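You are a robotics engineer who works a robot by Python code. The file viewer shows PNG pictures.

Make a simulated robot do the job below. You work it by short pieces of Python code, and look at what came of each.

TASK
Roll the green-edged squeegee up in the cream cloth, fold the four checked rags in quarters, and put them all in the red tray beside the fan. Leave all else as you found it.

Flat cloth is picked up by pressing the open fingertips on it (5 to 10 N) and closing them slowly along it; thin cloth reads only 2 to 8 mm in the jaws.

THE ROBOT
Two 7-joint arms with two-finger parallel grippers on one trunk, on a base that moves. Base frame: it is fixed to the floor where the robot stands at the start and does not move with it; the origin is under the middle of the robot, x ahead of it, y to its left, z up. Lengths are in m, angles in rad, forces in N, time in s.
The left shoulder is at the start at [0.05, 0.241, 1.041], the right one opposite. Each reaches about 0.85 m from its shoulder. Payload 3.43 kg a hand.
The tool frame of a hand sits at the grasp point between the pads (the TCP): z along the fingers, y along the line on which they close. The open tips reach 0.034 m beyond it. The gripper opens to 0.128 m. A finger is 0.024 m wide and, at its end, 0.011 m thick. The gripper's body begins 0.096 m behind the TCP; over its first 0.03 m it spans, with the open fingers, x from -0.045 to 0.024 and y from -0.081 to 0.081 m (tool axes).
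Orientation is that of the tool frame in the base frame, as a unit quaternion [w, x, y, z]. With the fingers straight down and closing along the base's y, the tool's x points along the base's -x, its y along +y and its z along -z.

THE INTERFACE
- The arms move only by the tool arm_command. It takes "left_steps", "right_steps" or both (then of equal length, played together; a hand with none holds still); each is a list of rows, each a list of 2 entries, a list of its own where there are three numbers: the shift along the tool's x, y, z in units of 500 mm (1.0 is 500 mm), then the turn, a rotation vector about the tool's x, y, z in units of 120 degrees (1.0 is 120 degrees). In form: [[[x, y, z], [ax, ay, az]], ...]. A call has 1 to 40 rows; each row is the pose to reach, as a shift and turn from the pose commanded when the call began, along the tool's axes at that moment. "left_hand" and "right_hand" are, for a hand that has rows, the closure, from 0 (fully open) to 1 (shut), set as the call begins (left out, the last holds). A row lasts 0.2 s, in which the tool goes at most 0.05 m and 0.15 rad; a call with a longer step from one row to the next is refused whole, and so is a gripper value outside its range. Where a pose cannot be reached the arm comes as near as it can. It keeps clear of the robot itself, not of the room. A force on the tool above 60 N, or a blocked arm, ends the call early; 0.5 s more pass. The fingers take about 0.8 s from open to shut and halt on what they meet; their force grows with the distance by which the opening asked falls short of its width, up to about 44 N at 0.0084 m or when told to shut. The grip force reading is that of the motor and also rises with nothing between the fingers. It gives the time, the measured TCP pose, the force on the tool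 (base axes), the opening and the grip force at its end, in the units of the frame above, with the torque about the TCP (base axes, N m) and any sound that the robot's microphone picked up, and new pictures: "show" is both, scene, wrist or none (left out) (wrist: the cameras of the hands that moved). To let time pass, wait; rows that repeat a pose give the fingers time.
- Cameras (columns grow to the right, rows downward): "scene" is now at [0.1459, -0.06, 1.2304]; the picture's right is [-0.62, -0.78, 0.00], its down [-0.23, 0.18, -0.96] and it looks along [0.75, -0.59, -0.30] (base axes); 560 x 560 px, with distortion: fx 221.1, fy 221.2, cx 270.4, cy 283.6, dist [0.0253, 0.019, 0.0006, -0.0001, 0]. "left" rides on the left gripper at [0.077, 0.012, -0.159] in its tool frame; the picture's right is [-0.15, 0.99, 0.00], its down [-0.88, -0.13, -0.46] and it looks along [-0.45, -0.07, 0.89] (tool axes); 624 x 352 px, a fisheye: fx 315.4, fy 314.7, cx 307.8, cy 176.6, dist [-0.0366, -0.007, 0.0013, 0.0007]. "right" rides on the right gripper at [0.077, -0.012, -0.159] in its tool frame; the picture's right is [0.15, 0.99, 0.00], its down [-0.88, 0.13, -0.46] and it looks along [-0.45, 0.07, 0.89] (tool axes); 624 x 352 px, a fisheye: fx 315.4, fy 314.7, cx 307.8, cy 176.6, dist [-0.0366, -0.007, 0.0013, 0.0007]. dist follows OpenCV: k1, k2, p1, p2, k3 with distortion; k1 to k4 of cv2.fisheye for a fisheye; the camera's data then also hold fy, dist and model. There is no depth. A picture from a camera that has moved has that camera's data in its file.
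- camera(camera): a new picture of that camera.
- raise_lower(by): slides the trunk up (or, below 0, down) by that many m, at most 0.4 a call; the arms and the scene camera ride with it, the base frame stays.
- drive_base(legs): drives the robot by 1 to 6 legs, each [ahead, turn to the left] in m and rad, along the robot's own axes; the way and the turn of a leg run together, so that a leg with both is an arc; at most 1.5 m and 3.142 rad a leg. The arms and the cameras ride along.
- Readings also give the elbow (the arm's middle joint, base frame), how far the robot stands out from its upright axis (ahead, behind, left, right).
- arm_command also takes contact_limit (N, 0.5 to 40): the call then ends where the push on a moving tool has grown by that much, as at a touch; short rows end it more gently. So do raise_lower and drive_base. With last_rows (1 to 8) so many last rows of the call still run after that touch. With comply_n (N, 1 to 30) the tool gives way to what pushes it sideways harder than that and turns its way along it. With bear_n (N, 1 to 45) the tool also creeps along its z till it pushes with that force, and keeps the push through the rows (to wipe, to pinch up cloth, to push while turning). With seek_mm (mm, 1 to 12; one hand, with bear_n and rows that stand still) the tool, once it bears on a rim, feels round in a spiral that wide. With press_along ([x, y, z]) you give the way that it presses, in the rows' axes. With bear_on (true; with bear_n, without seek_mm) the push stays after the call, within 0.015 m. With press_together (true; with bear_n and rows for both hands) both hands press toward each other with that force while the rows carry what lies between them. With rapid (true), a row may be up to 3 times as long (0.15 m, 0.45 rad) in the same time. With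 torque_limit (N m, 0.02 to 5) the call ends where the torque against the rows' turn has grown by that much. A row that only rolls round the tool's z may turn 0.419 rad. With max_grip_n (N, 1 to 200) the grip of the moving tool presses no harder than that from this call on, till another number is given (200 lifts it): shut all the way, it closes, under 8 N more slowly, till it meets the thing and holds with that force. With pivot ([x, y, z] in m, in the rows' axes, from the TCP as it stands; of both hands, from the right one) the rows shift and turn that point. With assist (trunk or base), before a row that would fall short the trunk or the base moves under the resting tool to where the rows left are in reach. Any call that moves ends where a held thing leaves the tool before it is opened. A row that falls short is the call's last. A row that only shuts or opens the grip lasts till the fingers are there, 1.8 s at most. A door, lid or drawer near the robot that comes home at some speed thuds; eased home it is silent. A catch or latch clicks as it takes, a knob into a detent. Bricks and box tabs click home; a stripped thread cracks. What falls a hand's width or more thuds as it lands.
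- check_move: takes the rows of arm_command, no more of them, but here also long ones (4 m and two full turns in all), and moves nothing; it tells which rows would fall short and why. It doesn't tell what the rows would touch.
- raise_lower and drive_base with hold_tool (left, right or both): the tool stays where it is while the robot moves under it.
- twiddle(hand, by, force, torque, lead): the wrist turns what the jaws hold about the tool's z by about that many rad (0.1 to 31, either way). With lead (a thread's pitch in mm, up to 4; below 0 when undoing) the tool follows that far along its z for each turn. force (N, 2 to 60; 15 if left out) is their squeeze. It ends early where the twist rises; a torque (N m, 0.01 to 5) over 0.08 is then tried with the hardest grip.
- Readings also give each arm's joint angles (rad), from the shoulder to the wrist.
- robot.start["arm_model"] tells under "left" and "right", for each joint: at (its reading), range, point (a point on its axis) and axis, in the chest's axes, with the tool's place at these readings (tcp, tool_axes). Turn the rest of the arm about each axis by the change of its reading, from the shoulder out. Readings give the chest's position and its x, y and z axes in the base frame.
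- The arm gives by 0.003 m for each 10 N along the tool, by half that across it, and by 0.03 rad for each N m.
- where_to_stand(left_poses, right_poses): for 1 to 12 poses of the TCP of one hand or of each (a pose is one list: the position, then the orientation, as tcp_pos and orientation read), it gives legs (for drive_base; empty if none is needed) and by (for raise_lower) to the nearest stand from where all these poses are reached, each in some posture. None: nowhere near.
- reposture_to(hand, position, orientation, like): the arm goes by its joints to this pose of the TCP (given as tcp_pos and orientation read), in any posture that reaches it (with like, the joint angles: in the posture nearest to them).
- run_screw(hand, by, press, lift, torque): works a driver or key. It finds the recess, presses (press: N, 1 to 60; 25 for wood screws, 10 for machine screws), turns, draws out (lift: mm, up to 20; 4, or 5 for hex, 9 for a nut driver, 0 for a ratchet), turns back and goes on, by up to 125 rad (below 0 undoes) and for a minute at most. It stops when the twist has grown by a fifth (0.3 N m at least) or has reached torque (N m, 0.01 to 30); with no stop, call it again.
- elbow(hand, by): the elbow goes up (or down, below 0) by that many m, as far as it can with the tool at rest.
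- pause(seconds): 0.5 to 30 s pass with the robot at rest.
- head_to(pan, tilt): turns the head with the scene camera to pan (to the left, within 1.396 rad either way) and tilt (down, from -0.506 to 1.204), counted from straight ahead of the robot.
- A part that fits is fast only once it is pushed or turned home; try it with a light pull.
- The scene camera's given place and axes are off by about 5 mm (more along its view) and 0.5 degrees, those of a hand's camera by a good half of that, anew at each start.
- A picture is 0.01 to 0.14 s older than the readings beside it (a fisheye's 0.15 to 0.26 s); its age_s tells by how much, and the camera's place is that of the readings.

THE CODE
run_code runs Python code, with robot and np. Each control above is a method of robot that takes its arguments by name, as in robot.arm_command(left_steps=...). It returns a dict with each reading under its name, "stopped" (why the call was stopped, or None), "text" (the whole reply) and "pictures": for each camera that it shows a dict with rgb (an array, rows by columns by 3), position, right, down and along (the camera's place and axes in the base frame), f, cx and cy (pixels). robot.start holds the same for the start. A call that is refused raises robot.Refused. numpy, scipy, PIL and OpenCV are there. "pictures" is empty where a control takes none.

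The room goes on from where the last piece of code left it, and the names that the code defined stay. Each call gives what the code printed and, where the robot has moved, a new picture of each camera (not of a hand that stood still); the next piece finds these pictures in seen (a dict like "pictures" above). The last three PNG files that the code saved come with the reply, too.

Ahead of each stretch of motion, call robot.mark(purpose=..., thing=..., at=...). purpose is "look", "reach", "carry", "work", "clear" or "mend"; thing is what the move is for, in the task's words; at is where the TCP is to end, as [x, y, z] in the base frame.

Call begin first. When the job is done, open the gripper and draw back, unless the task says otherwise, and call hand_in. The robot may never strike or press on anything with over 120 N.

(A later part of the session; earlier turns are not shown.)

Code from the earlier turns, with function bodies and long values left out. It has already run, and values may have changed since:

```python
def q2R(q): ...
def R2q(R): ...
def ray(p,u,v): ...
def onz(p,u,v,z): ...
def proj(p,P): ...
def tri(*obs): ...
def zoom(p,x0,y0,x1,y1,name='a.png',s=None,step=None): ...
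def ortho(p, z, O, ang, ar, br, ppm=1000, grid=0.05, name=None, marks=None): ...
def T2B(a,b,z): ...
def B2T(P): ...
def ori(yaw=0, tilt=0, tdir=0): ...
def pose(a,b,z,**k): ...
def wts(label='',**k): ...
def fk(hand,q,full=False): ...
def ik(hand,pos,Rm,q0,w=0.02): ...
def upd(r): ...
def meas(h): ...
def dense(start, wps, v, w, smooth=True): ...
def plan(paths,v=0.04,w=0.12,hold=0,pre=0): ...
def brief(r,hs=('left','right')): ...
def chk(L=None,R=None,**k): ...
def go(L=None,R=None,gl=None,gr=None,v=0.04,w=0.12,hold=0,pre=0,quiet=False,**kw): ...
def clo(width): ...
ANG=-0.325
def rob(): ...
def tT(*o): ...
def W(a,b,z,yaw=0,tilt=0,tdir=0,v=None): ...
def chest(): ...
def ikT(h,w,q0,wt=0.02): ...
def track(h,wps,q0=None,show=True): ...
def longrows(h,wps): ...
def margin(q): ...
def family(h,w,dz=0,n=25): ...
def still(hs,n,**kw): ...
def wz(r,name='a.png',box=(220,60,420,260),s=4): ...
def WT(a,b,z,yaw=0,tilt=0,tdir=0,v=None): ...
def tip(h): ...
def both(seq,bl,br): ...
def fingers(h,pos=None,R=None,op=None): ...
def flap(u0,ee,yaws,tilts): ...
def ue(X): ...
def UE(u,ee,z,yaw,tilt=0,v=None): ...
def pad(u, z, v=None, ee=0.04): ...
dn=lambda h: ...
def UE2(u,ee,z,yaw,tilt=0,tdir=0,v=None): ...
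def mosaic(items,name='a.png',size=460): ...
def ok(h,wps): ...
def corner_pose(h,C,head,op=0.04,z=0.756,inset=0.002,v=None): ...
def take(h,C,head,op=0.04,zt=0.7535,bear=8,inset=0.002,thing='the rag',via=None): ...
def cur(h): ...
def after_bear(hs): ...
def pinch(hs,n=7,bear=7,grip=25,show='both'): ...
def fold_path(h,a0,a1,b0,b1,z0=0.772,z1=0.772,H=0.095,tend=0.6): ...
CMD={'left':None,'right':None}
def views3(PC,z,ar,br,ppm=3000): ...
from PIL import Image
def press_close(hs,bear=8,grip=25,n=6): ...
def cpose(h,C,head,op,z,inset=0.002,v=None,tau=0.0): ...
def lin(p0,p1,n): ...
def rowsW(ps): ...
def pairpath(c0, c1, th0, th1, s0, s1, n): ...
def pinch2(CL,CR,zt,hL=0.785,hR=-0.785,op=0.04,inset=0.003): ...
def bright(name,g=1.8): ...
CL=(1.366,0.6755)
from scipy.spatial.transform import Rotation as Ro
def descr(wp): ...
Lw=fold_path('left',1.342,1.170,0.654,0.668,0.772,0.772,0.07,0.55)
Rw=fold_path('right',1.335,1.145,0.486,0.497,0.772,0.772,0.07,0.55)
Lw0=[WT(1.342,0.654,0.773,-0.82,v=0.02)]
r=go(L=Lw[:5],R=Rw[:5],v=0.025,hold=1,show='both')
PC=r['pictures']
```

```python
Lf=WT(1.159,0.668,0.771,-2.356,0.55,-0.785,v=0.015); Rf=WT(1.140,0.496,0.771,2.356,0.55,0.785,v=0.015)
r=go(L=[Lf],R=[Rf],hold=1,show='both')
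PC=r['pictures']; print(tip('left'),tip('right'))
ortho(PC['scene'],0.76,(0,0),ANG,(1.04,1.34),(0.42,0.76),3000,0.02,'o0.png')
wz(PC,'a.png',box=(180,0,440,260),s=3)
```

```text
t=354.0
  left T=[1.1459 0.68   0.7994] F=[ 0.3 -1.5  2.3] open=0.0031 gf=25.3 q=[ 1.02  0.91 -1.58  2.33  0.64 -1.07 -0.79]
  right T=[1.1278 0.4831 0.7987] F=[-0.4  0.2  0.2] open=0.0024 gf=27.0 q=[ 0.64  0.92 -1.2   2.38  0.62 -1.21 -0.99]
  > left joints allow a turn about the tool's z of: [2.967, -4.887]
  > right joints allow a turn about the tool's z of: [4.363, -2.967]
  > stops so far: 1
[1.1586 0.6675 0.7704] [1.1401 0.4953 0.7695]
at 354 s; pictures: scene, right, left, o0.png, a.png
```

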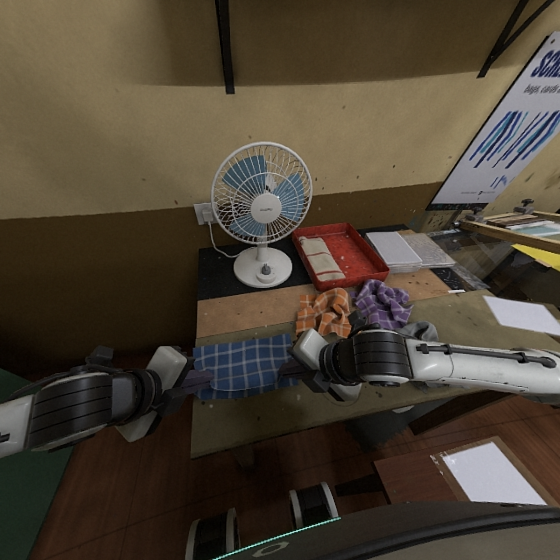

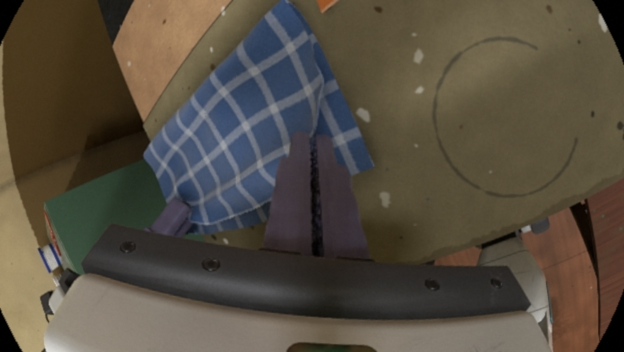

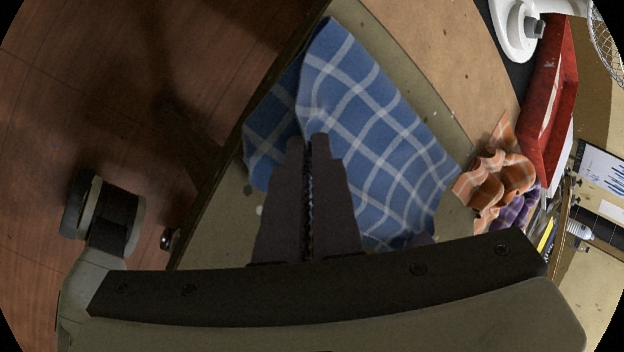

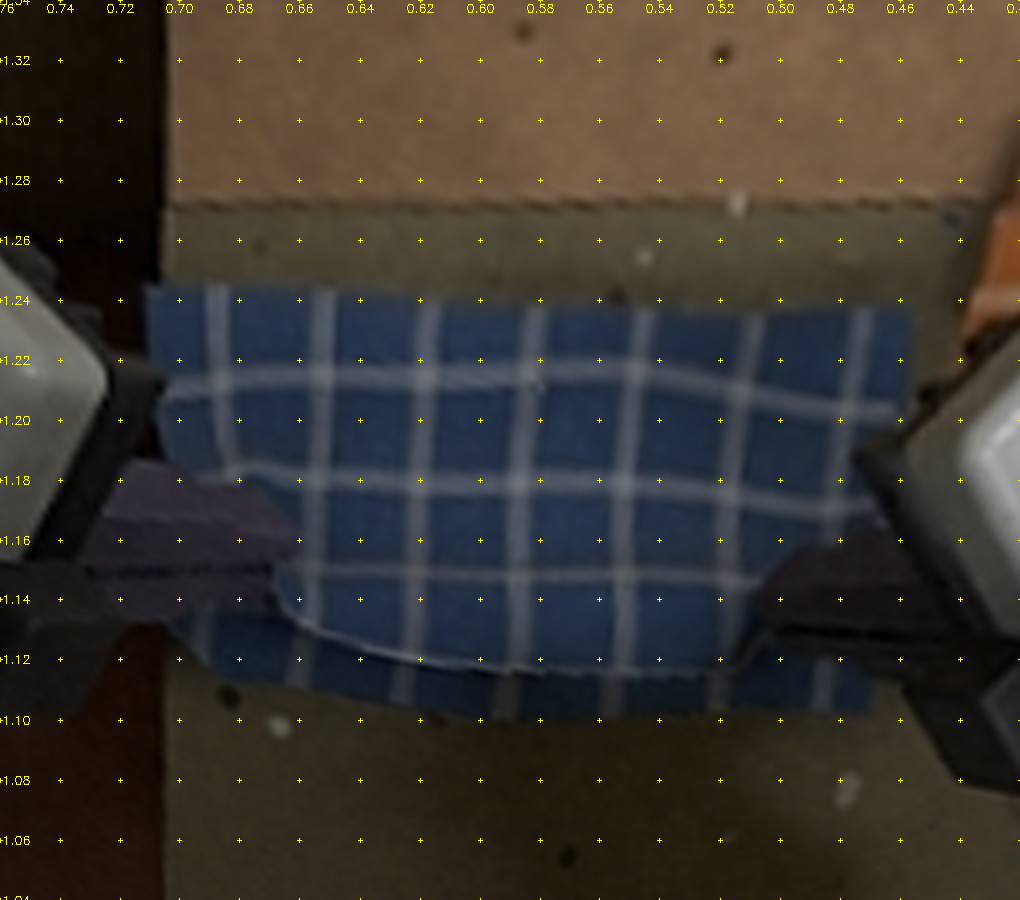

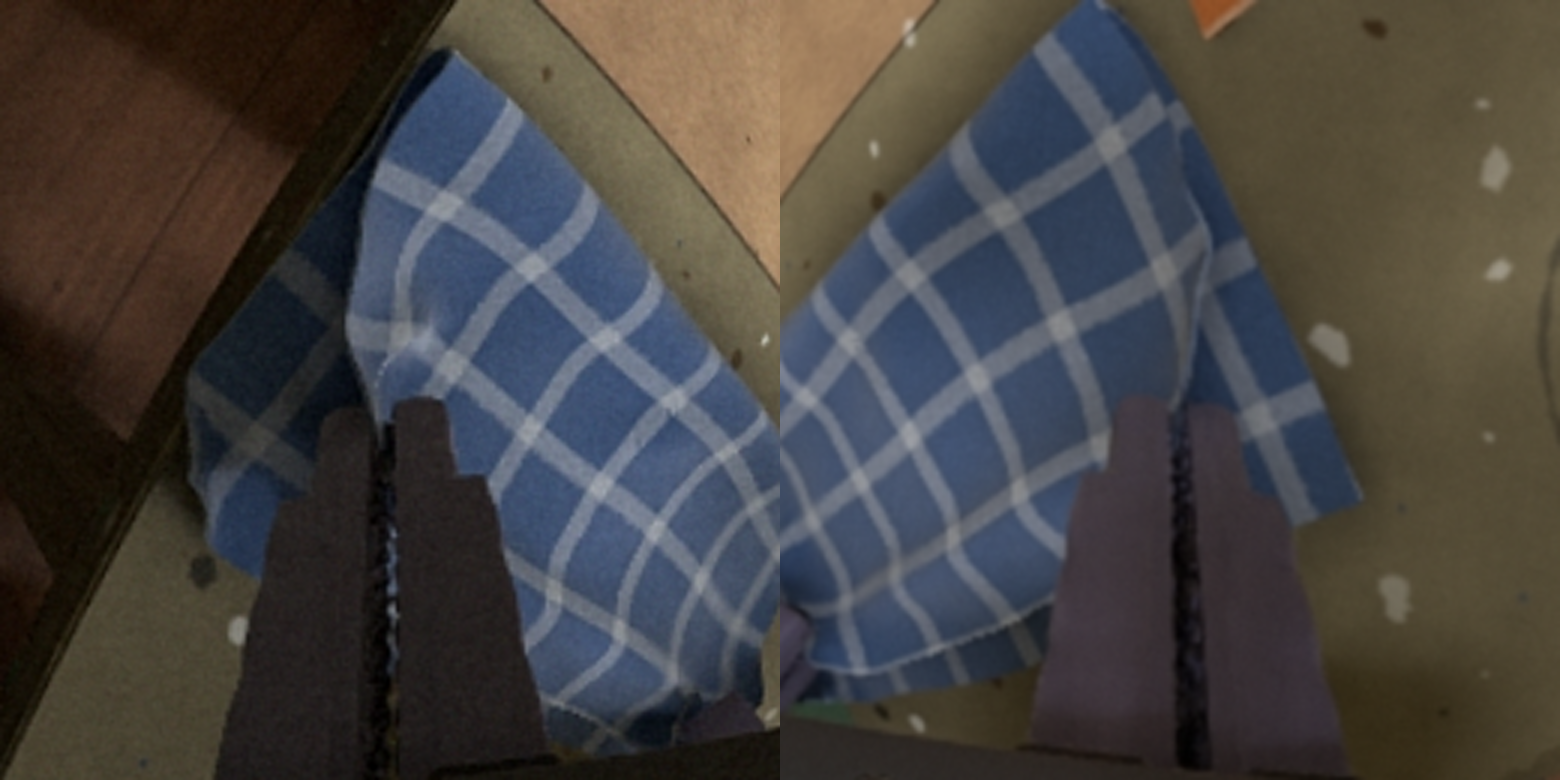

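```python
def release2(pl,pr,dl=0.05,dr=0.04,z=0.771):
    ul=np.array([-0.707,0.707]); ur=np.array([-0.707,-0.707])
    pl=np.array(pl);pr=np.array(pr)
    Lw=[WT(*(pl+ul*dl),z,-2.356,0.55,-0.785,v=0.015),WT(*(pl+ul*(dl+0.02)),z+0.03,-2.3,0.5,-0.785,v=0.025)]
    Rw=[WT(*(pr+ur*dr),z,2.356,0.55,0.785,v=0.012),WT(*(pr+ur*(dr+0.015)),z+0.035,2.25,0.45,0.785,v=0.025)]
    return Lw,Rw
pl=(1.154,0.670); pr=(1.132,0.498)
r=go(L=[WT(*pl,0.771,-2.356,0.55,-0.785,v=0.005)],R=[WT(*pr,0.7715,2.356,0.55,0.785,v=0.008)],quiet=True)
Lw,Rw=release2(pl,pr)
print(chk(L=Lw,R=Rw)['text'])
robot.mark(purpose='clear',thing='the blue checked rag',at=list(map(float,T2B(1.085,0.45,0.835))))
r=go(L=Lw,R=Rw,gl=clo(0.016),gr=clo(0.016),max_grip_n=200,pre=2,hold=1,show='both')
PC=r['pictures']; print(tip('left'),tip('right'))
ortho(PC['scene'],0.757,(0,0),ANG,(1.04,1.34),(0.42,0.76),3000,0.02,'o0.png')
wz(PC,'a.png',box=(180,0,440,260),s=3)
```

```text
6 rows: left hand would fall short: row 5, 6 (row 5: joint 4 at its end (1 is at the shoulder); short by 0.008 m and 0.017 rad; the last pose is in reach with the trunk moved by 0.05 m; with assist the robot looks for a place from which the rows are in reach)
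right hand would fall short: row 5, 6 (row 5: joint 4 at its end (1 is at the shoulder); short by 0.022 m and 0.087 rad; the last pose is in reach with the trunk moved by 0.05 m; with assist the robot looks for a place from which the rows are in reach)
left hand would fall short: row 5, 6 (row 5: joint 4 at its end (1 is at the shoulder); short by 0.008 m and 0.017 rad; the last pose is in reach with the trunk moved by 0.05 m; with assist the robot looks for a place from which the rows are in reach)
right hand would fall short: row 5, 6 (row 5: joint 4 at its end (1 is at the shoulder); short by 0.022 m and 0.087 rad; the last pose is in reach with the trunk moved by 0.05 m; with assist the robot looks for a place from which the rows are in reach)
t=361.5
  left T=[1.0991 0.7233 0.8149] F=[ 0.7 -0.2 -0.3] open=0.0161 gf=0.1 q=[ 1.    1.12 -1.58  2.51  0.64 -1.06 -0.79]
  right T=[1.0908 0.4549 0.8047] F=[-1.  -0.7 -1.4] open=0.0165 gf=0.0 q=[ 0.58  1.07 -1.2   2.51  0.61 -1.17 -0.95]
  > left hand out of reach, approached as far as the arm can: row 7 (row 7: joint 4 at its end (1 is at the shoulder); short by 0.008 m and 0.017 rad)
  > right hand out of reach, approached as far as the arm can: row 7 (row 7: joint 4 at its end (1 is at the shoulder); short by 0.022 m and 0.087 rad)
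  > left joints allow a turn about the tool's z of: [2.793, -5.061]
  > right joints allow a turn about the tool's z of: [5.061, -2.793]
  > stops so far: 1
[1.1111 0.7113 0.7855] [1.1027 0.4669 0.7752]
at 362 s; pictures: scene, right, left, o0.png, a.png
```

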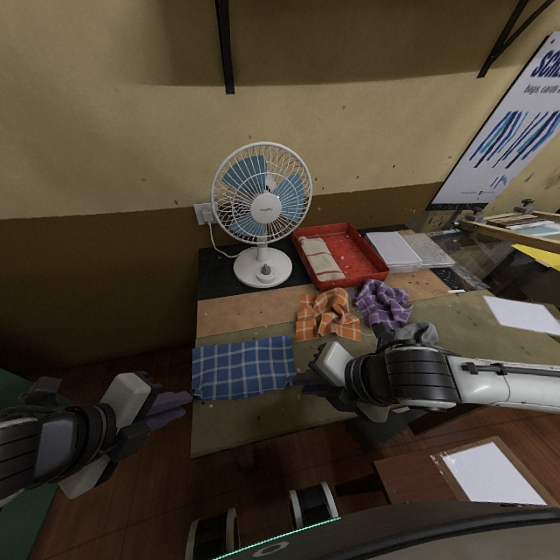

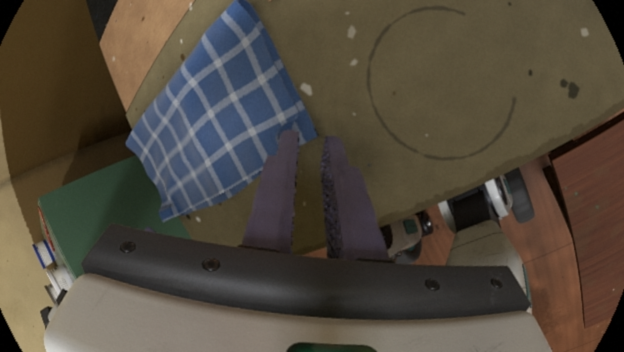

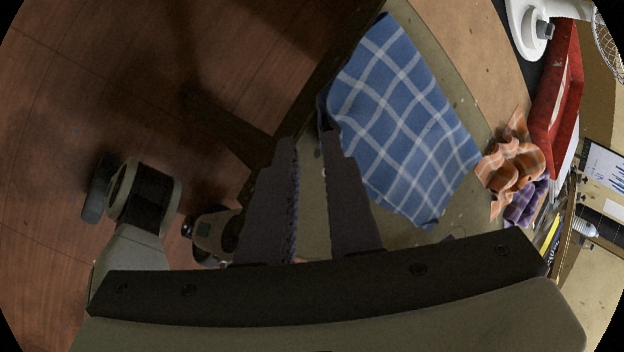

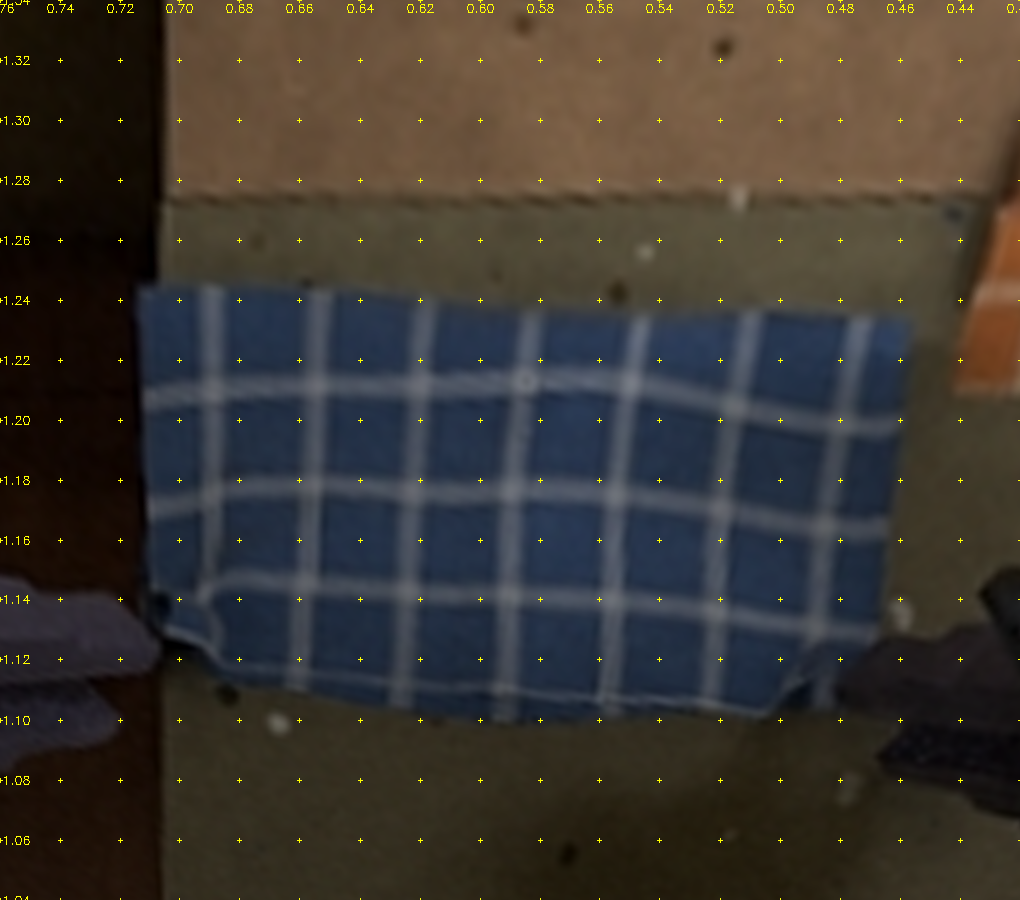

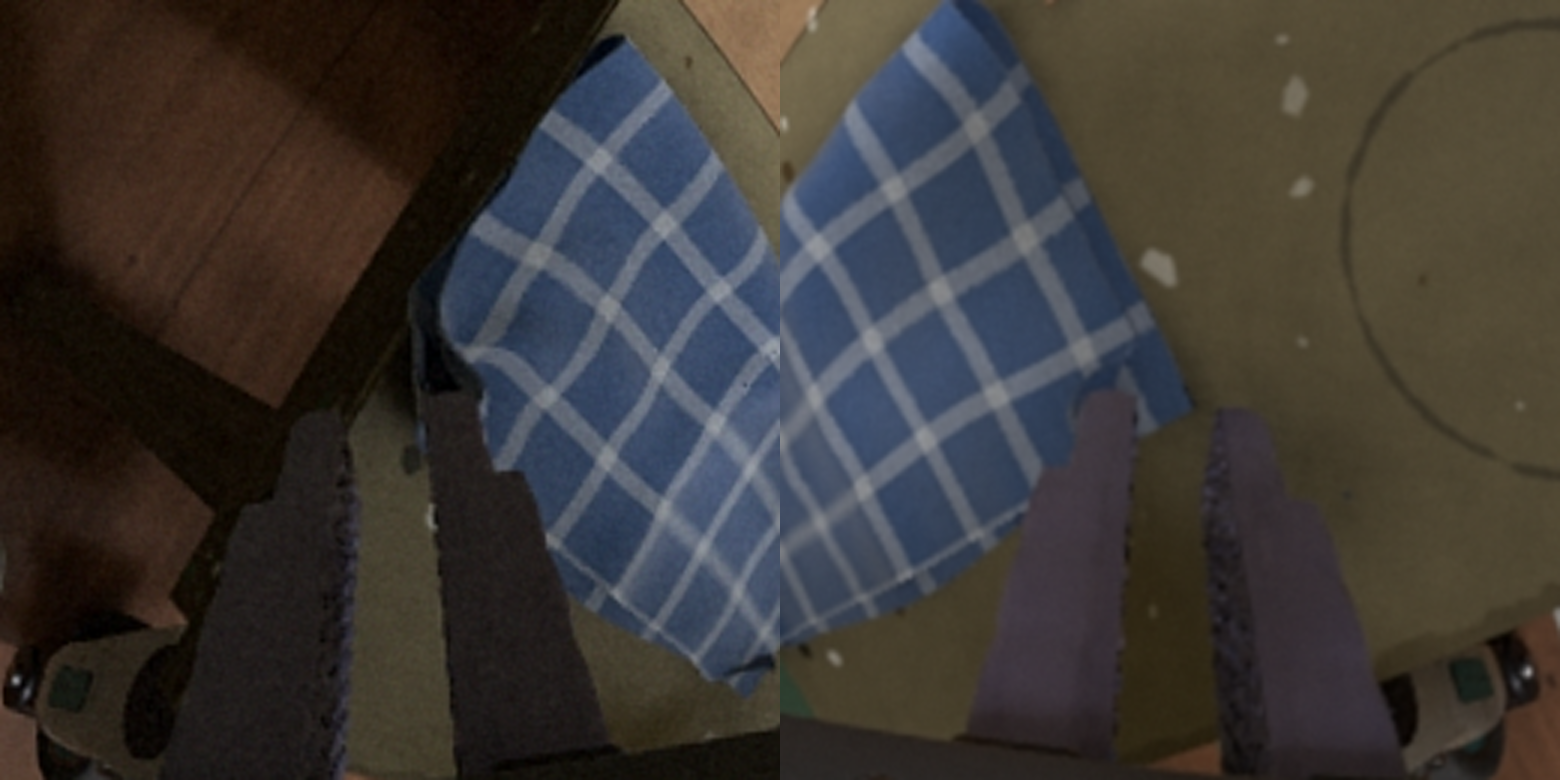

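```python
zoom(PC['right'],260,95,340,165,'a.png',s=11,step=10); bright('a.png',1.3)
zoom(PC['left'],295,70,365,170,'b.png',s=9,step=10); bright('b.png',1.8)
zoom(PC['scene'],185,360,305,410,'c.png',s=11,step=10); bright('c.png',1.6)
```

```text
at 362 s; pictures: a.png, b.png, c.png
```

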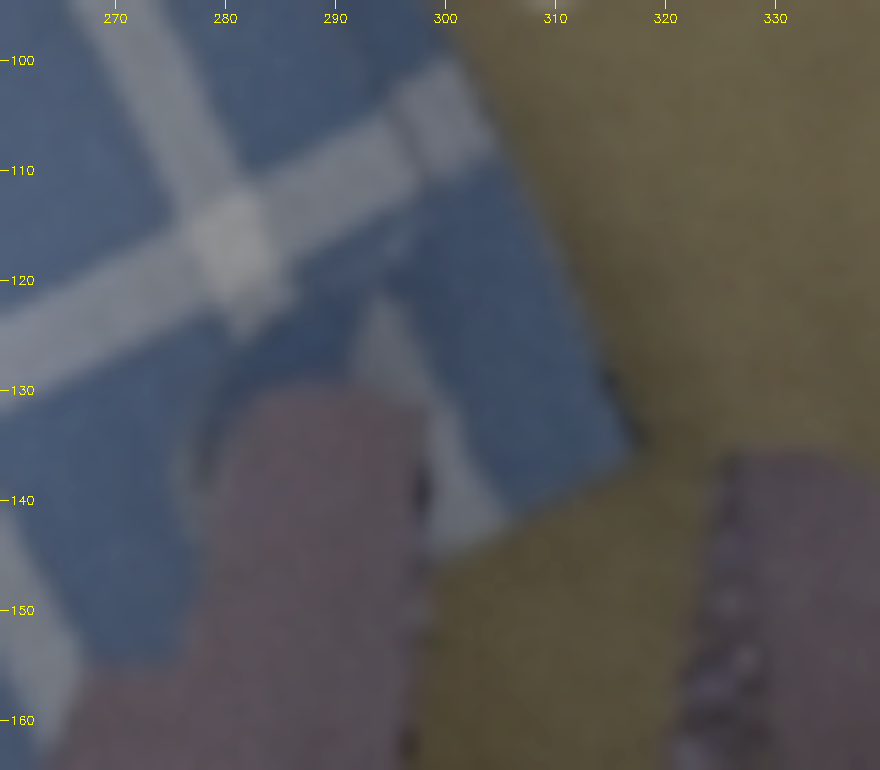

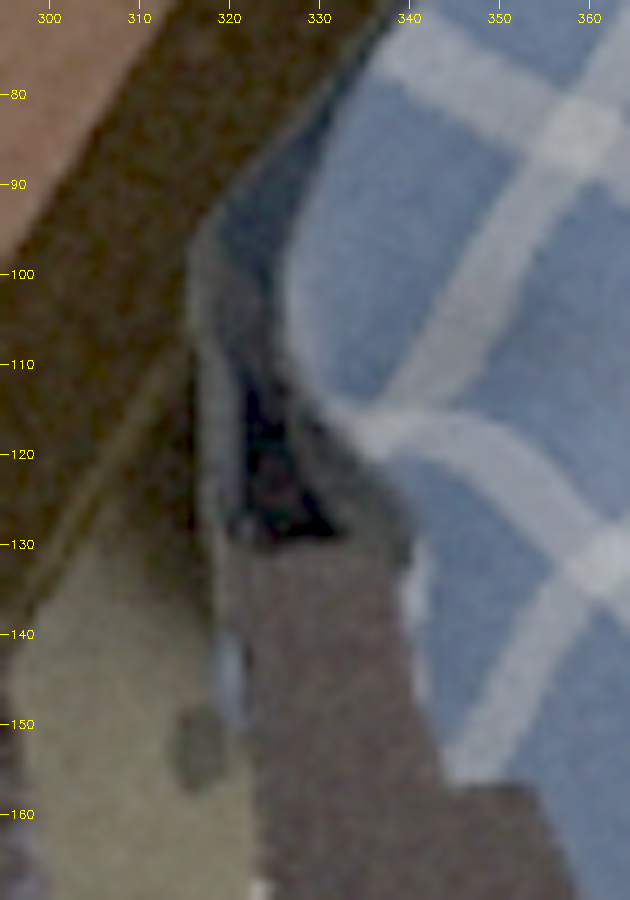

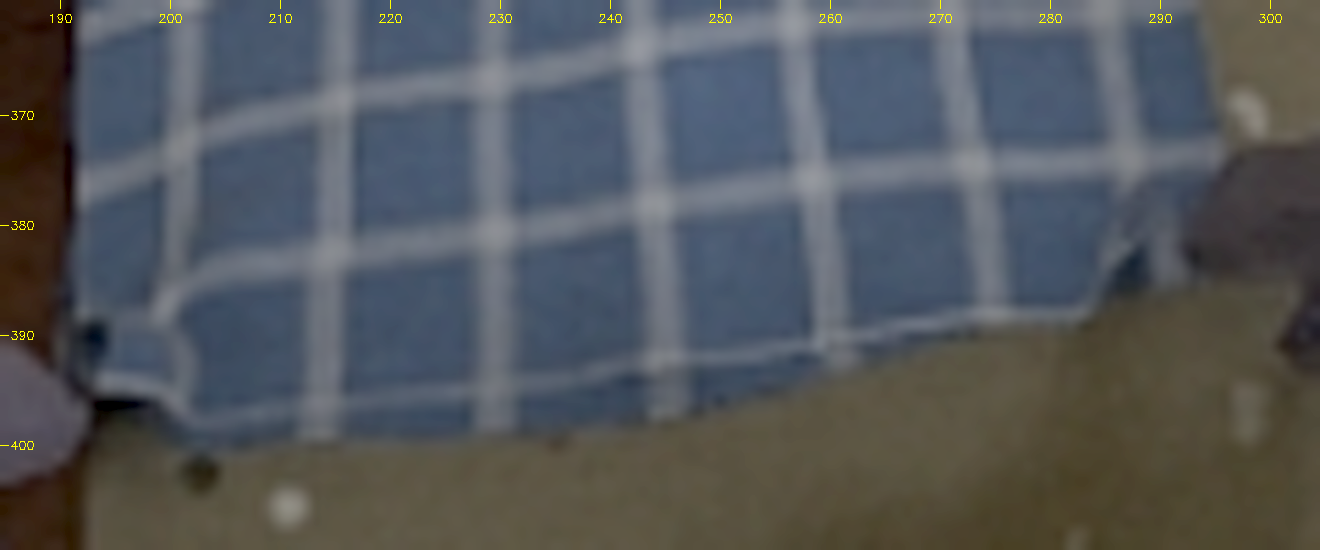

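```python
for h in ('left','right'):
    pass
# commanded poses fell short: continue from where the hands really are
print(descr(CMD['left']),descr(CMD['right']))
Lw=[WT(1.13,0.76,0.80,-2.1,0.4,-0.9),WT(1.16,0.87,0.85,-1.571,0.2,-1.571)]
Rw=[WT(1.125,0.47,0.80,2.1,0.35,0.785),WT(1.17,0.55,0.83,1.1,0.1,0.785),WT(1.186,0.675,0.80,-0.04,0)]
print(chk(L=Lw,R=Rw)['text'])
```

```text
(array([1.105, 0.719, 0.801]), 'z', array([ 0.34, -0.34, -0.88]), 'x', array([ 0.67,  0.74, -0.03]), 'y', array([ 0.66, -0.58,  0.48])) (array([1.093, 0.459, 0.806]), 'z', array([ 0.31,  0.31, -0.9 ]), 'x', array([ 0.64, -0.77, -0.05]), 'y', array([-0.71, -0.56, -0.43]))
22 rows: every row is in reach
every row is in reach
at 362 s; pictures: scene
```

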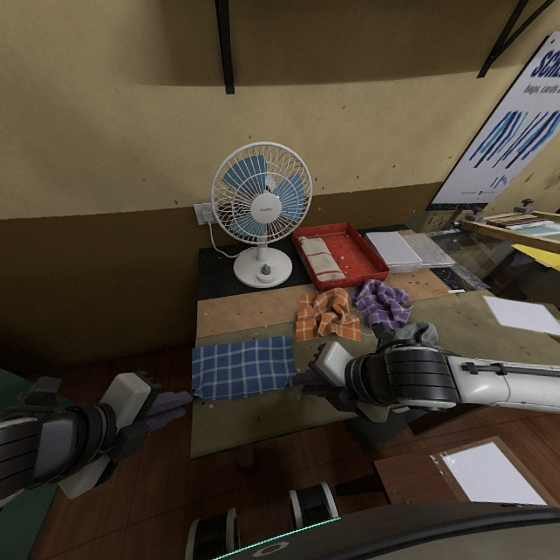

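```python
Lw=[WT(1.14,0.76,0.815,-2.1,0.35,-0.9),WT(1.16,0.88,0.86,-1.571,0.2,-1.571)]
Rw=[WT(1.13,0.47,0.825,2.1,0.3,0.785),WT(1.17,0.55,0.845,1.1,0.1,0.785),WT(1.186,0.672,0.82,-0.04,0)]
robot.mark(purpose='reach',thing='the blue checked rag',at=list(map(float,T2B(1.186,0.675,0.789))))
r=go(L=Lw,R=Rw,gr=clo(0.046),w=0.14,hold=1,show='both')
PC=r['pictures']; print(tip('left'),tip('right')); print(descr(meas('left')),descr(meas('right')))
ortho(PC['right'],0.756,(0,0),ANG,(1.08,1.30),(0.52,0.76),3500,0.02,'o2.png')
```

```text
t=366.2
  left T=[1.1604 0.8867 0.8941] F=[ 0.2  0.4 -1.1] open=0.0161 gf=0.0 q=[ 1.31  1.3  -1.34  2.05  1.65 -1.46 -0.83]
  right T=[1.1869 0.6719 0.8537] F=[-1.5 -1.7 -1.7] open=0.0455 gf=0.0 q=[ 1.2  -0.06 -1.31  1.42  1.15 -1.78  1.44]
  > left joints allow a turn about the tool's z of: [2.094, -3.84]
  > right joints allow a turn about the tool's z of: [1.745, -4.363]
  > stops so far: 1
[1.1604 0.88   0.8607] [1.187  0.6718 0.8197]
(array([1.16 , 0.88 , 0.861]), 'z', array([-0.  , -0.19, -0.98]), 'x', array([-0.  ,  0.98, -0.19]), 'y', array([ 1.,  0., -0.])) (array([1.187, 0.672, 0.82 ]), 'z', array([ 0., -0., -1.]), 'x', array([-1.  ,  0.05, -0.  ]), 'y', array([ 0.05,  1.  , -0.  ]))
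at 366 s; pictures: scene, right, left, o2.png
```

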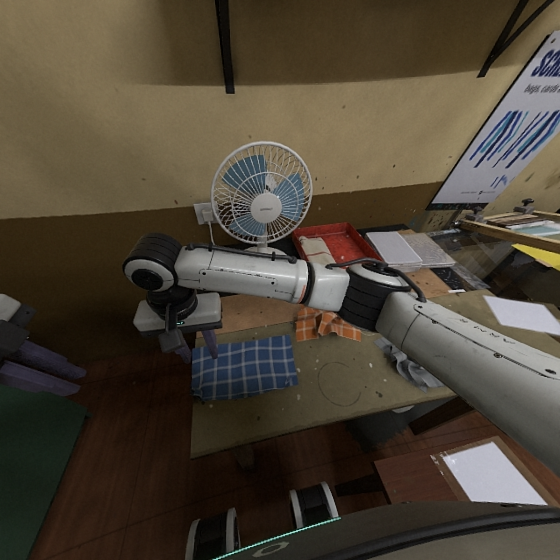

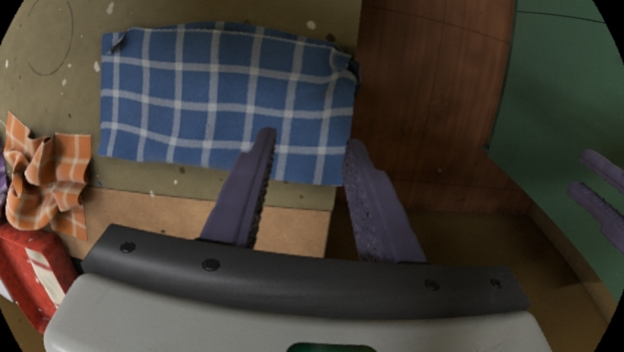

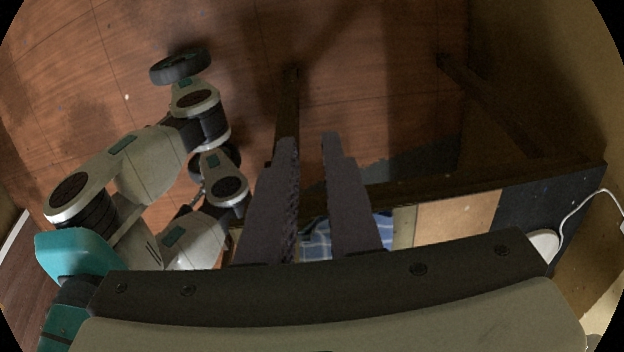

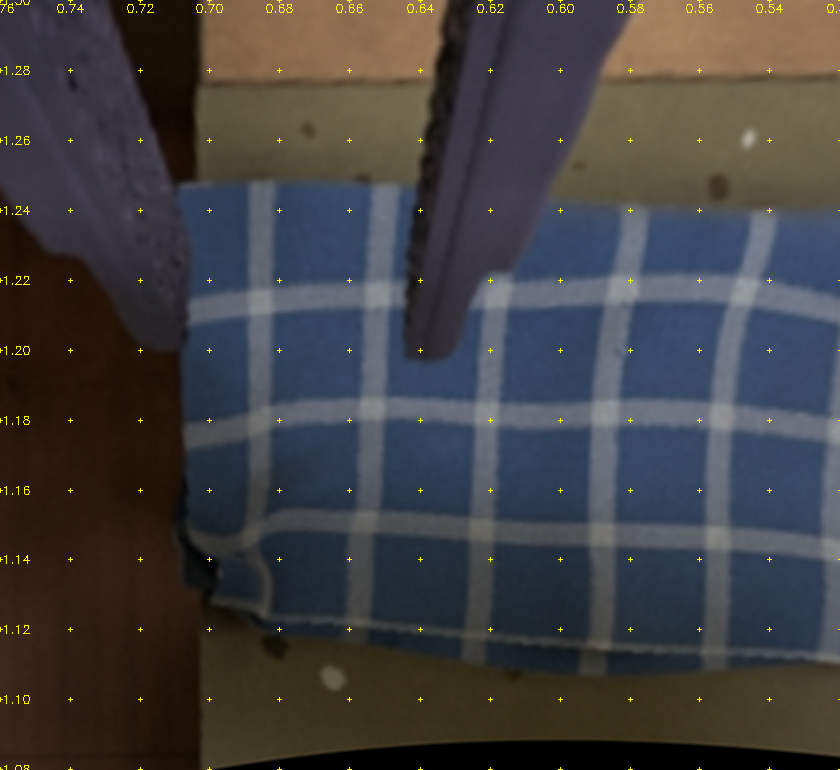

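```python
r=go(R=[WT(1.185,0.673,0.775,-0.03,v=0.03),WT(1.185,0.673,0.7565,-0.03,v=0.012)],quiet=True)
r=pinch(['right'],3,8,20)
PC=r['pictures']
wz(PC,'a.png',box=(200,30,440,260),s=3)
ortho(PC['scene'],0.757,(0,0),ANG,(1.04,1.34),(0.42,0.76),3000,0.02,'o0.png')
```

```text
t=368.3
  right T=[1.1855 0.6731 0.7884] F=[-1.  -2.1  7.3] open=0.0453 gf=0.1 q=[ 1.11 -0.06 -1.4   1.36  1.08 -1.65  1.39]
  > right joints allow a turn about the tool's z of: [1.92, -4.363]
  > stops so far: 1
t=372.2
  right T=[1.1858 0.674  0.7887] F=[-0.2 -0.9  7.9] open=0.0044 gf=22.5 q=[ 1.11 -0.06 -1.4   1.35  1.08 -1.65  1.39]
  > right joints allow a turn about the tool's z of: [1.92, -4.363]
  > stops so far: 1
right tip [1.1858 0.6742 0.7547]
at 372 s; pictures: scene, right, a.png, o0.png
```

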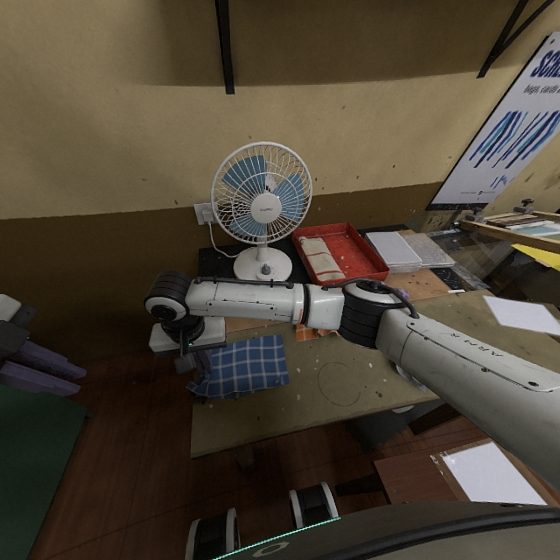

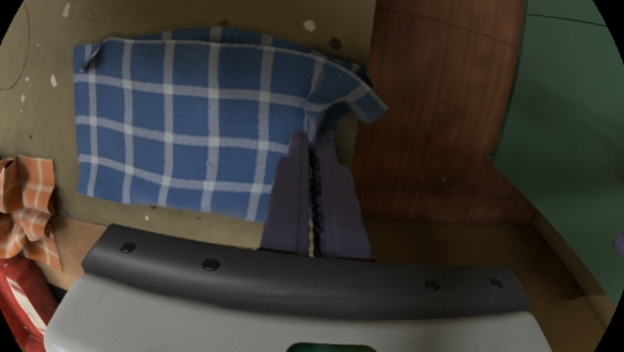

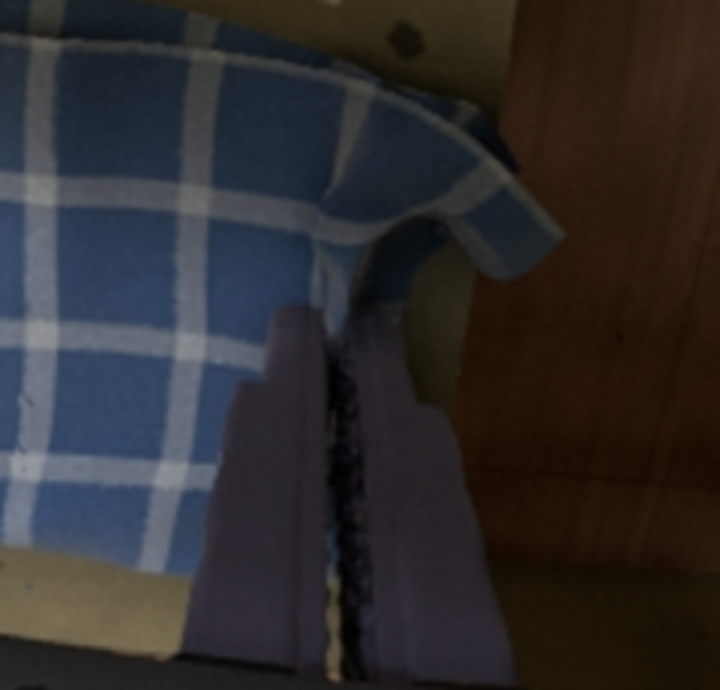

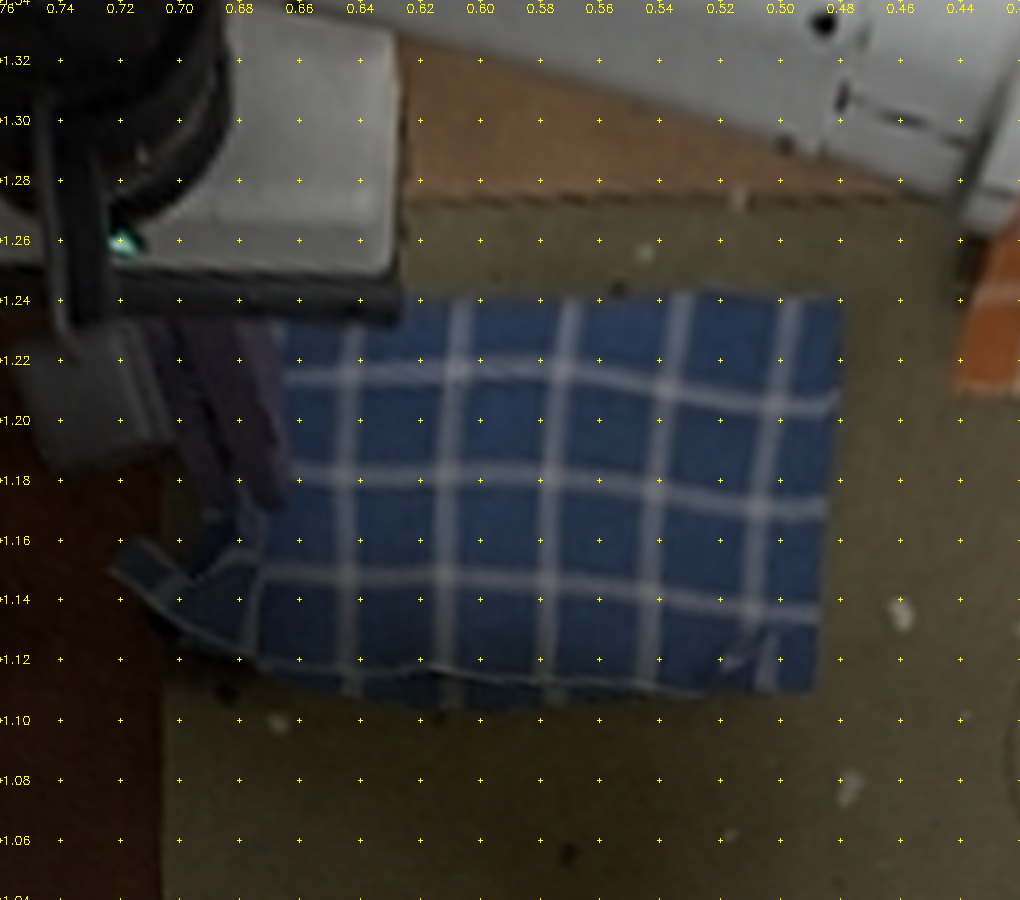

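```python
td=np.pi/2-0.04
Rw=[WT(1.185,0.667,0.785,-0.04,0.15,td),WT(1.184,0.64,0.815,-0.04,0.4,td),WT(1.182,0.60,0.818,-0.04,0.62,td),WT(1.181,0.578,0.806,-0.04,0.7,td)]
print(chk(R=Rw+[WT(1.179,0.545,0.776,-0.04,0.7,td),WT(1.177,0.475,0.776,-0.04,0.7,td)])['text'])
robot.mark(purpose='work',thing='the blue checked rag',at=list(map(float,T2B(1.178,0.525,0.80))))
r=go(R=Rw,v=0.02,hold=1,show='both')
PC=r['pictures']; print(tip('right'))
ortho(PC['scene'],0.757,(0,0),ANG,(1.04,1.34),(0.42,0.76),3000,0.02,'o0.png')
ortho(PC['right'],0.757,(0,0),ANG,(1.04,1.34),(0.42,0.76),2400,0.02,'o2.png')
Image.fromarray(PC['right']['rgb']).resize((1248,704),Image.BICUBIC).save('a.png')
```

```text
10 rows: every row is in reach
every row is in reach
t=374.3
  right T=[1.1805 0.5548 0.8312] F=[ 1.4  1.1 -0.7] open=0.0042 gf=21.4 q=[ 0.74  0.69 -0.99  1.95  1.35 -1.15  1.  ]
  > right joints allow a turn about the tool's z of: [2.443, -4.014]
  > stops so far: 1
[1.1815 0.5766 0.8051]
at 375 s; pictures: scene, right, o0.png, o2.png, a.png
```

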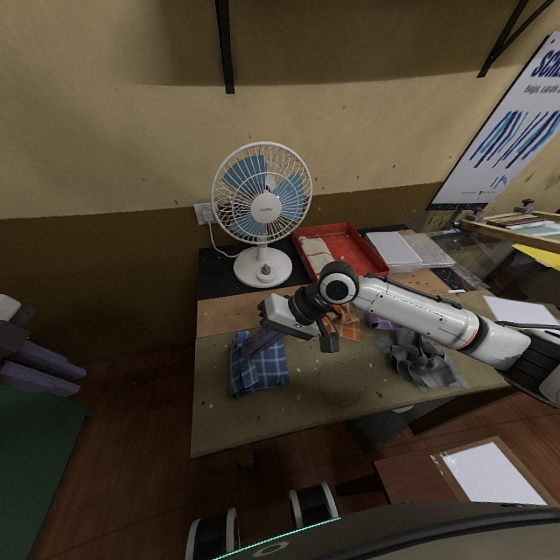

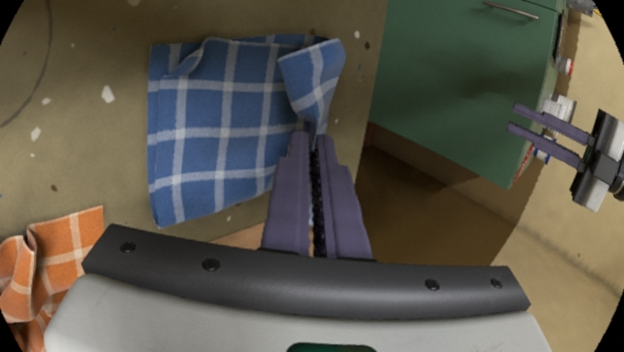

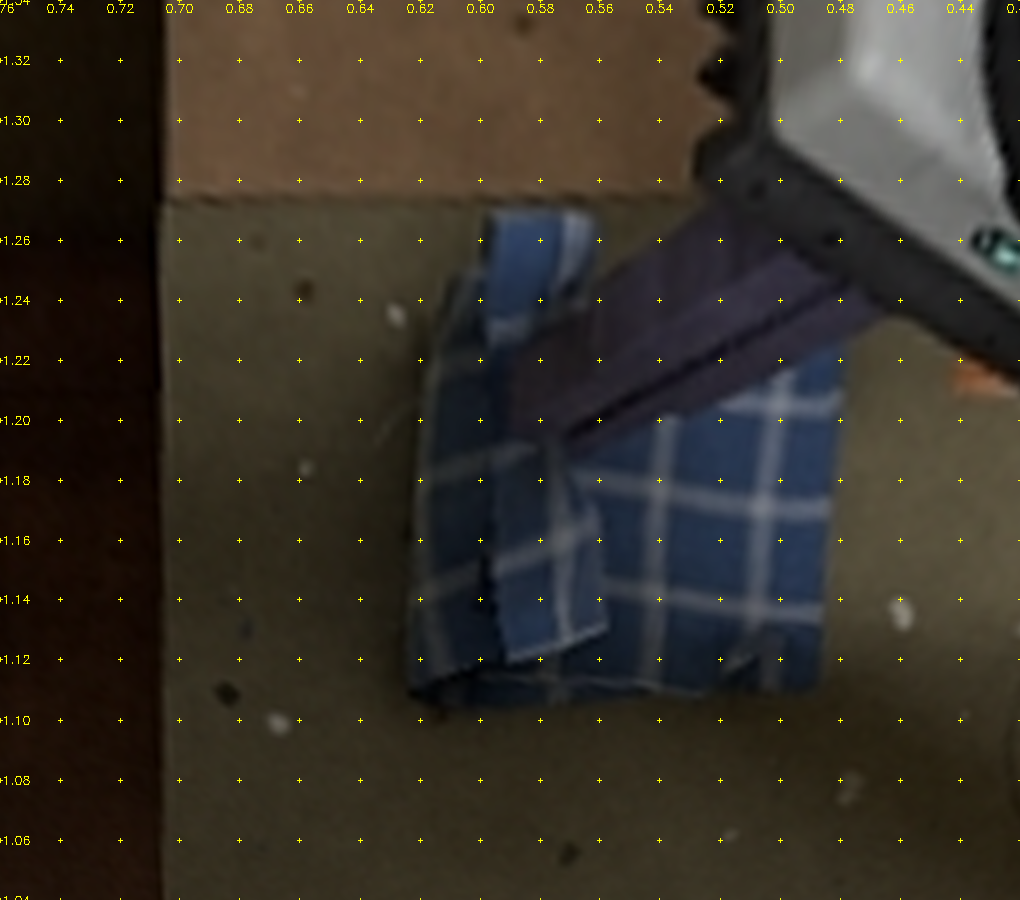

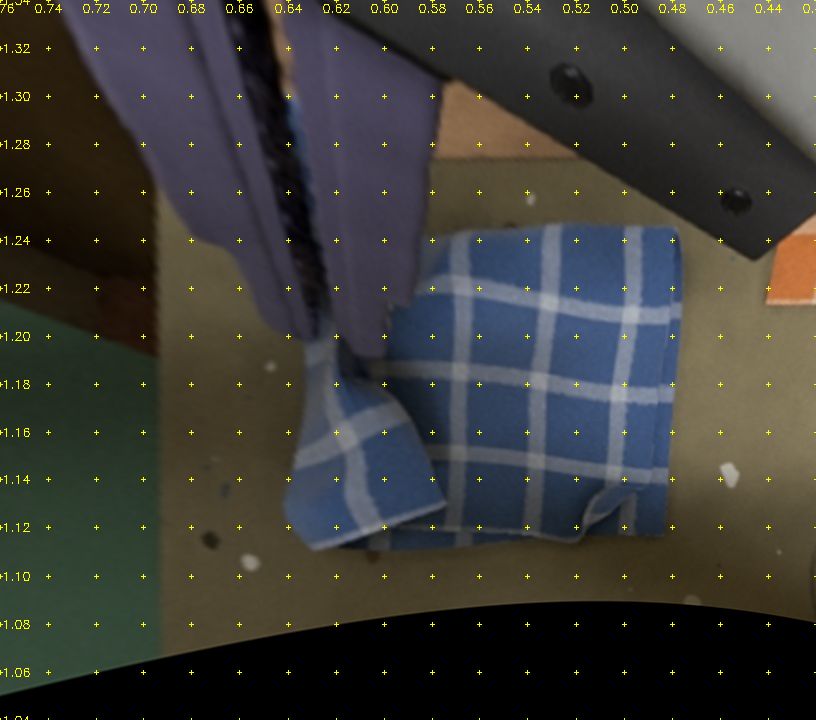

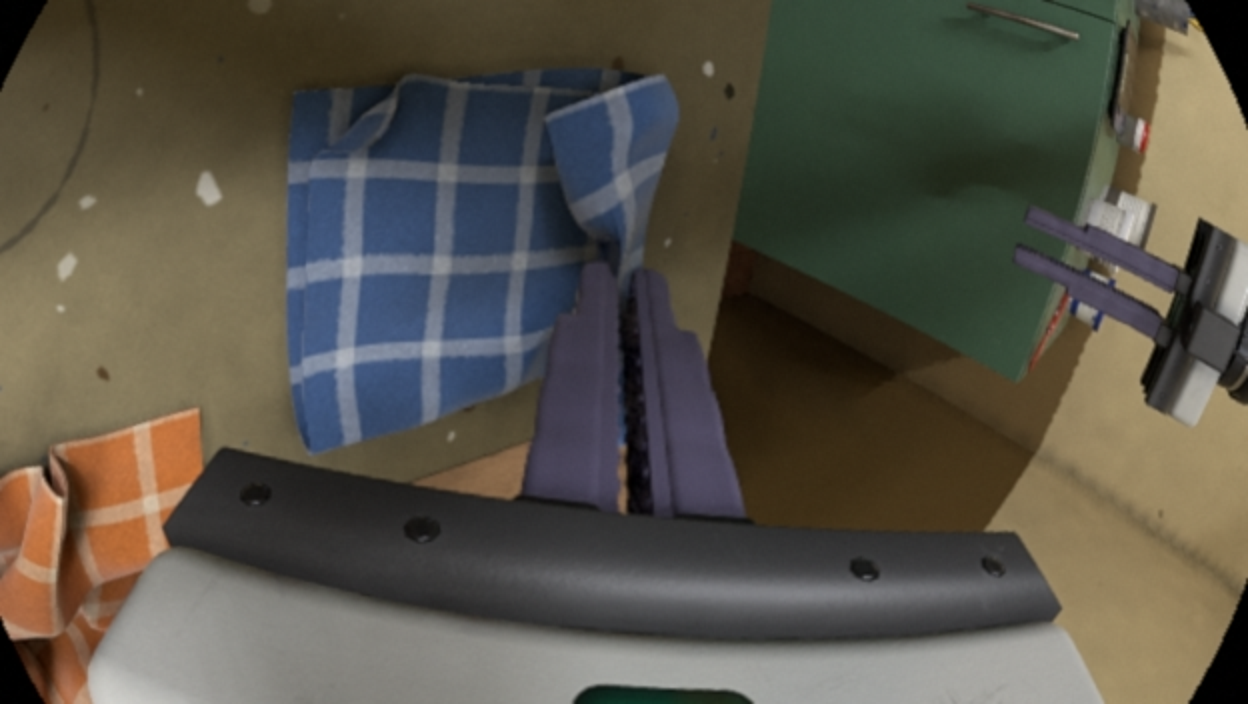

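```python
yw=-0.08; td=np.pi/2+yw
r=go(R=[WT(1.1805,0.555,0.788,yw,0.72,td,v=0.014),WT(1.18,0.542,0.777,yw,0.72,td,v=0.012)],hold=1,show='both')
PC=r['pictures']; print(tip('right'))
ortho(PC['scene'],0.762,(0,0),ANG,(1.04,1.34),(0.42,0.76),3000,0.02,'o0.png')
ortho(PC['right'],0.762,(0,0),ANG,(1.04,1.34),(0.42,0.76),2400,0.02,'o2.png')
zoom(PC['right'],150,0,420,240,'a.png',s=4,step=20)
```

```text
t=375.8
  right T=[1.1783 0.5187 0.802 ] F=[-1.1  0.6 -1.2] open=0.0042 gf=21.8 q=[ 0.65  0.81 -0.98  1.94  1.39 -1.04  0.91]
  > right joints allow a turn about the tool's z of: [2.094, -3.84]
  > stops so far: 1
[1.18   0.541  0.7764]
at 376 s; pictures: scene, right, o0.png, o2.png, a.png
```

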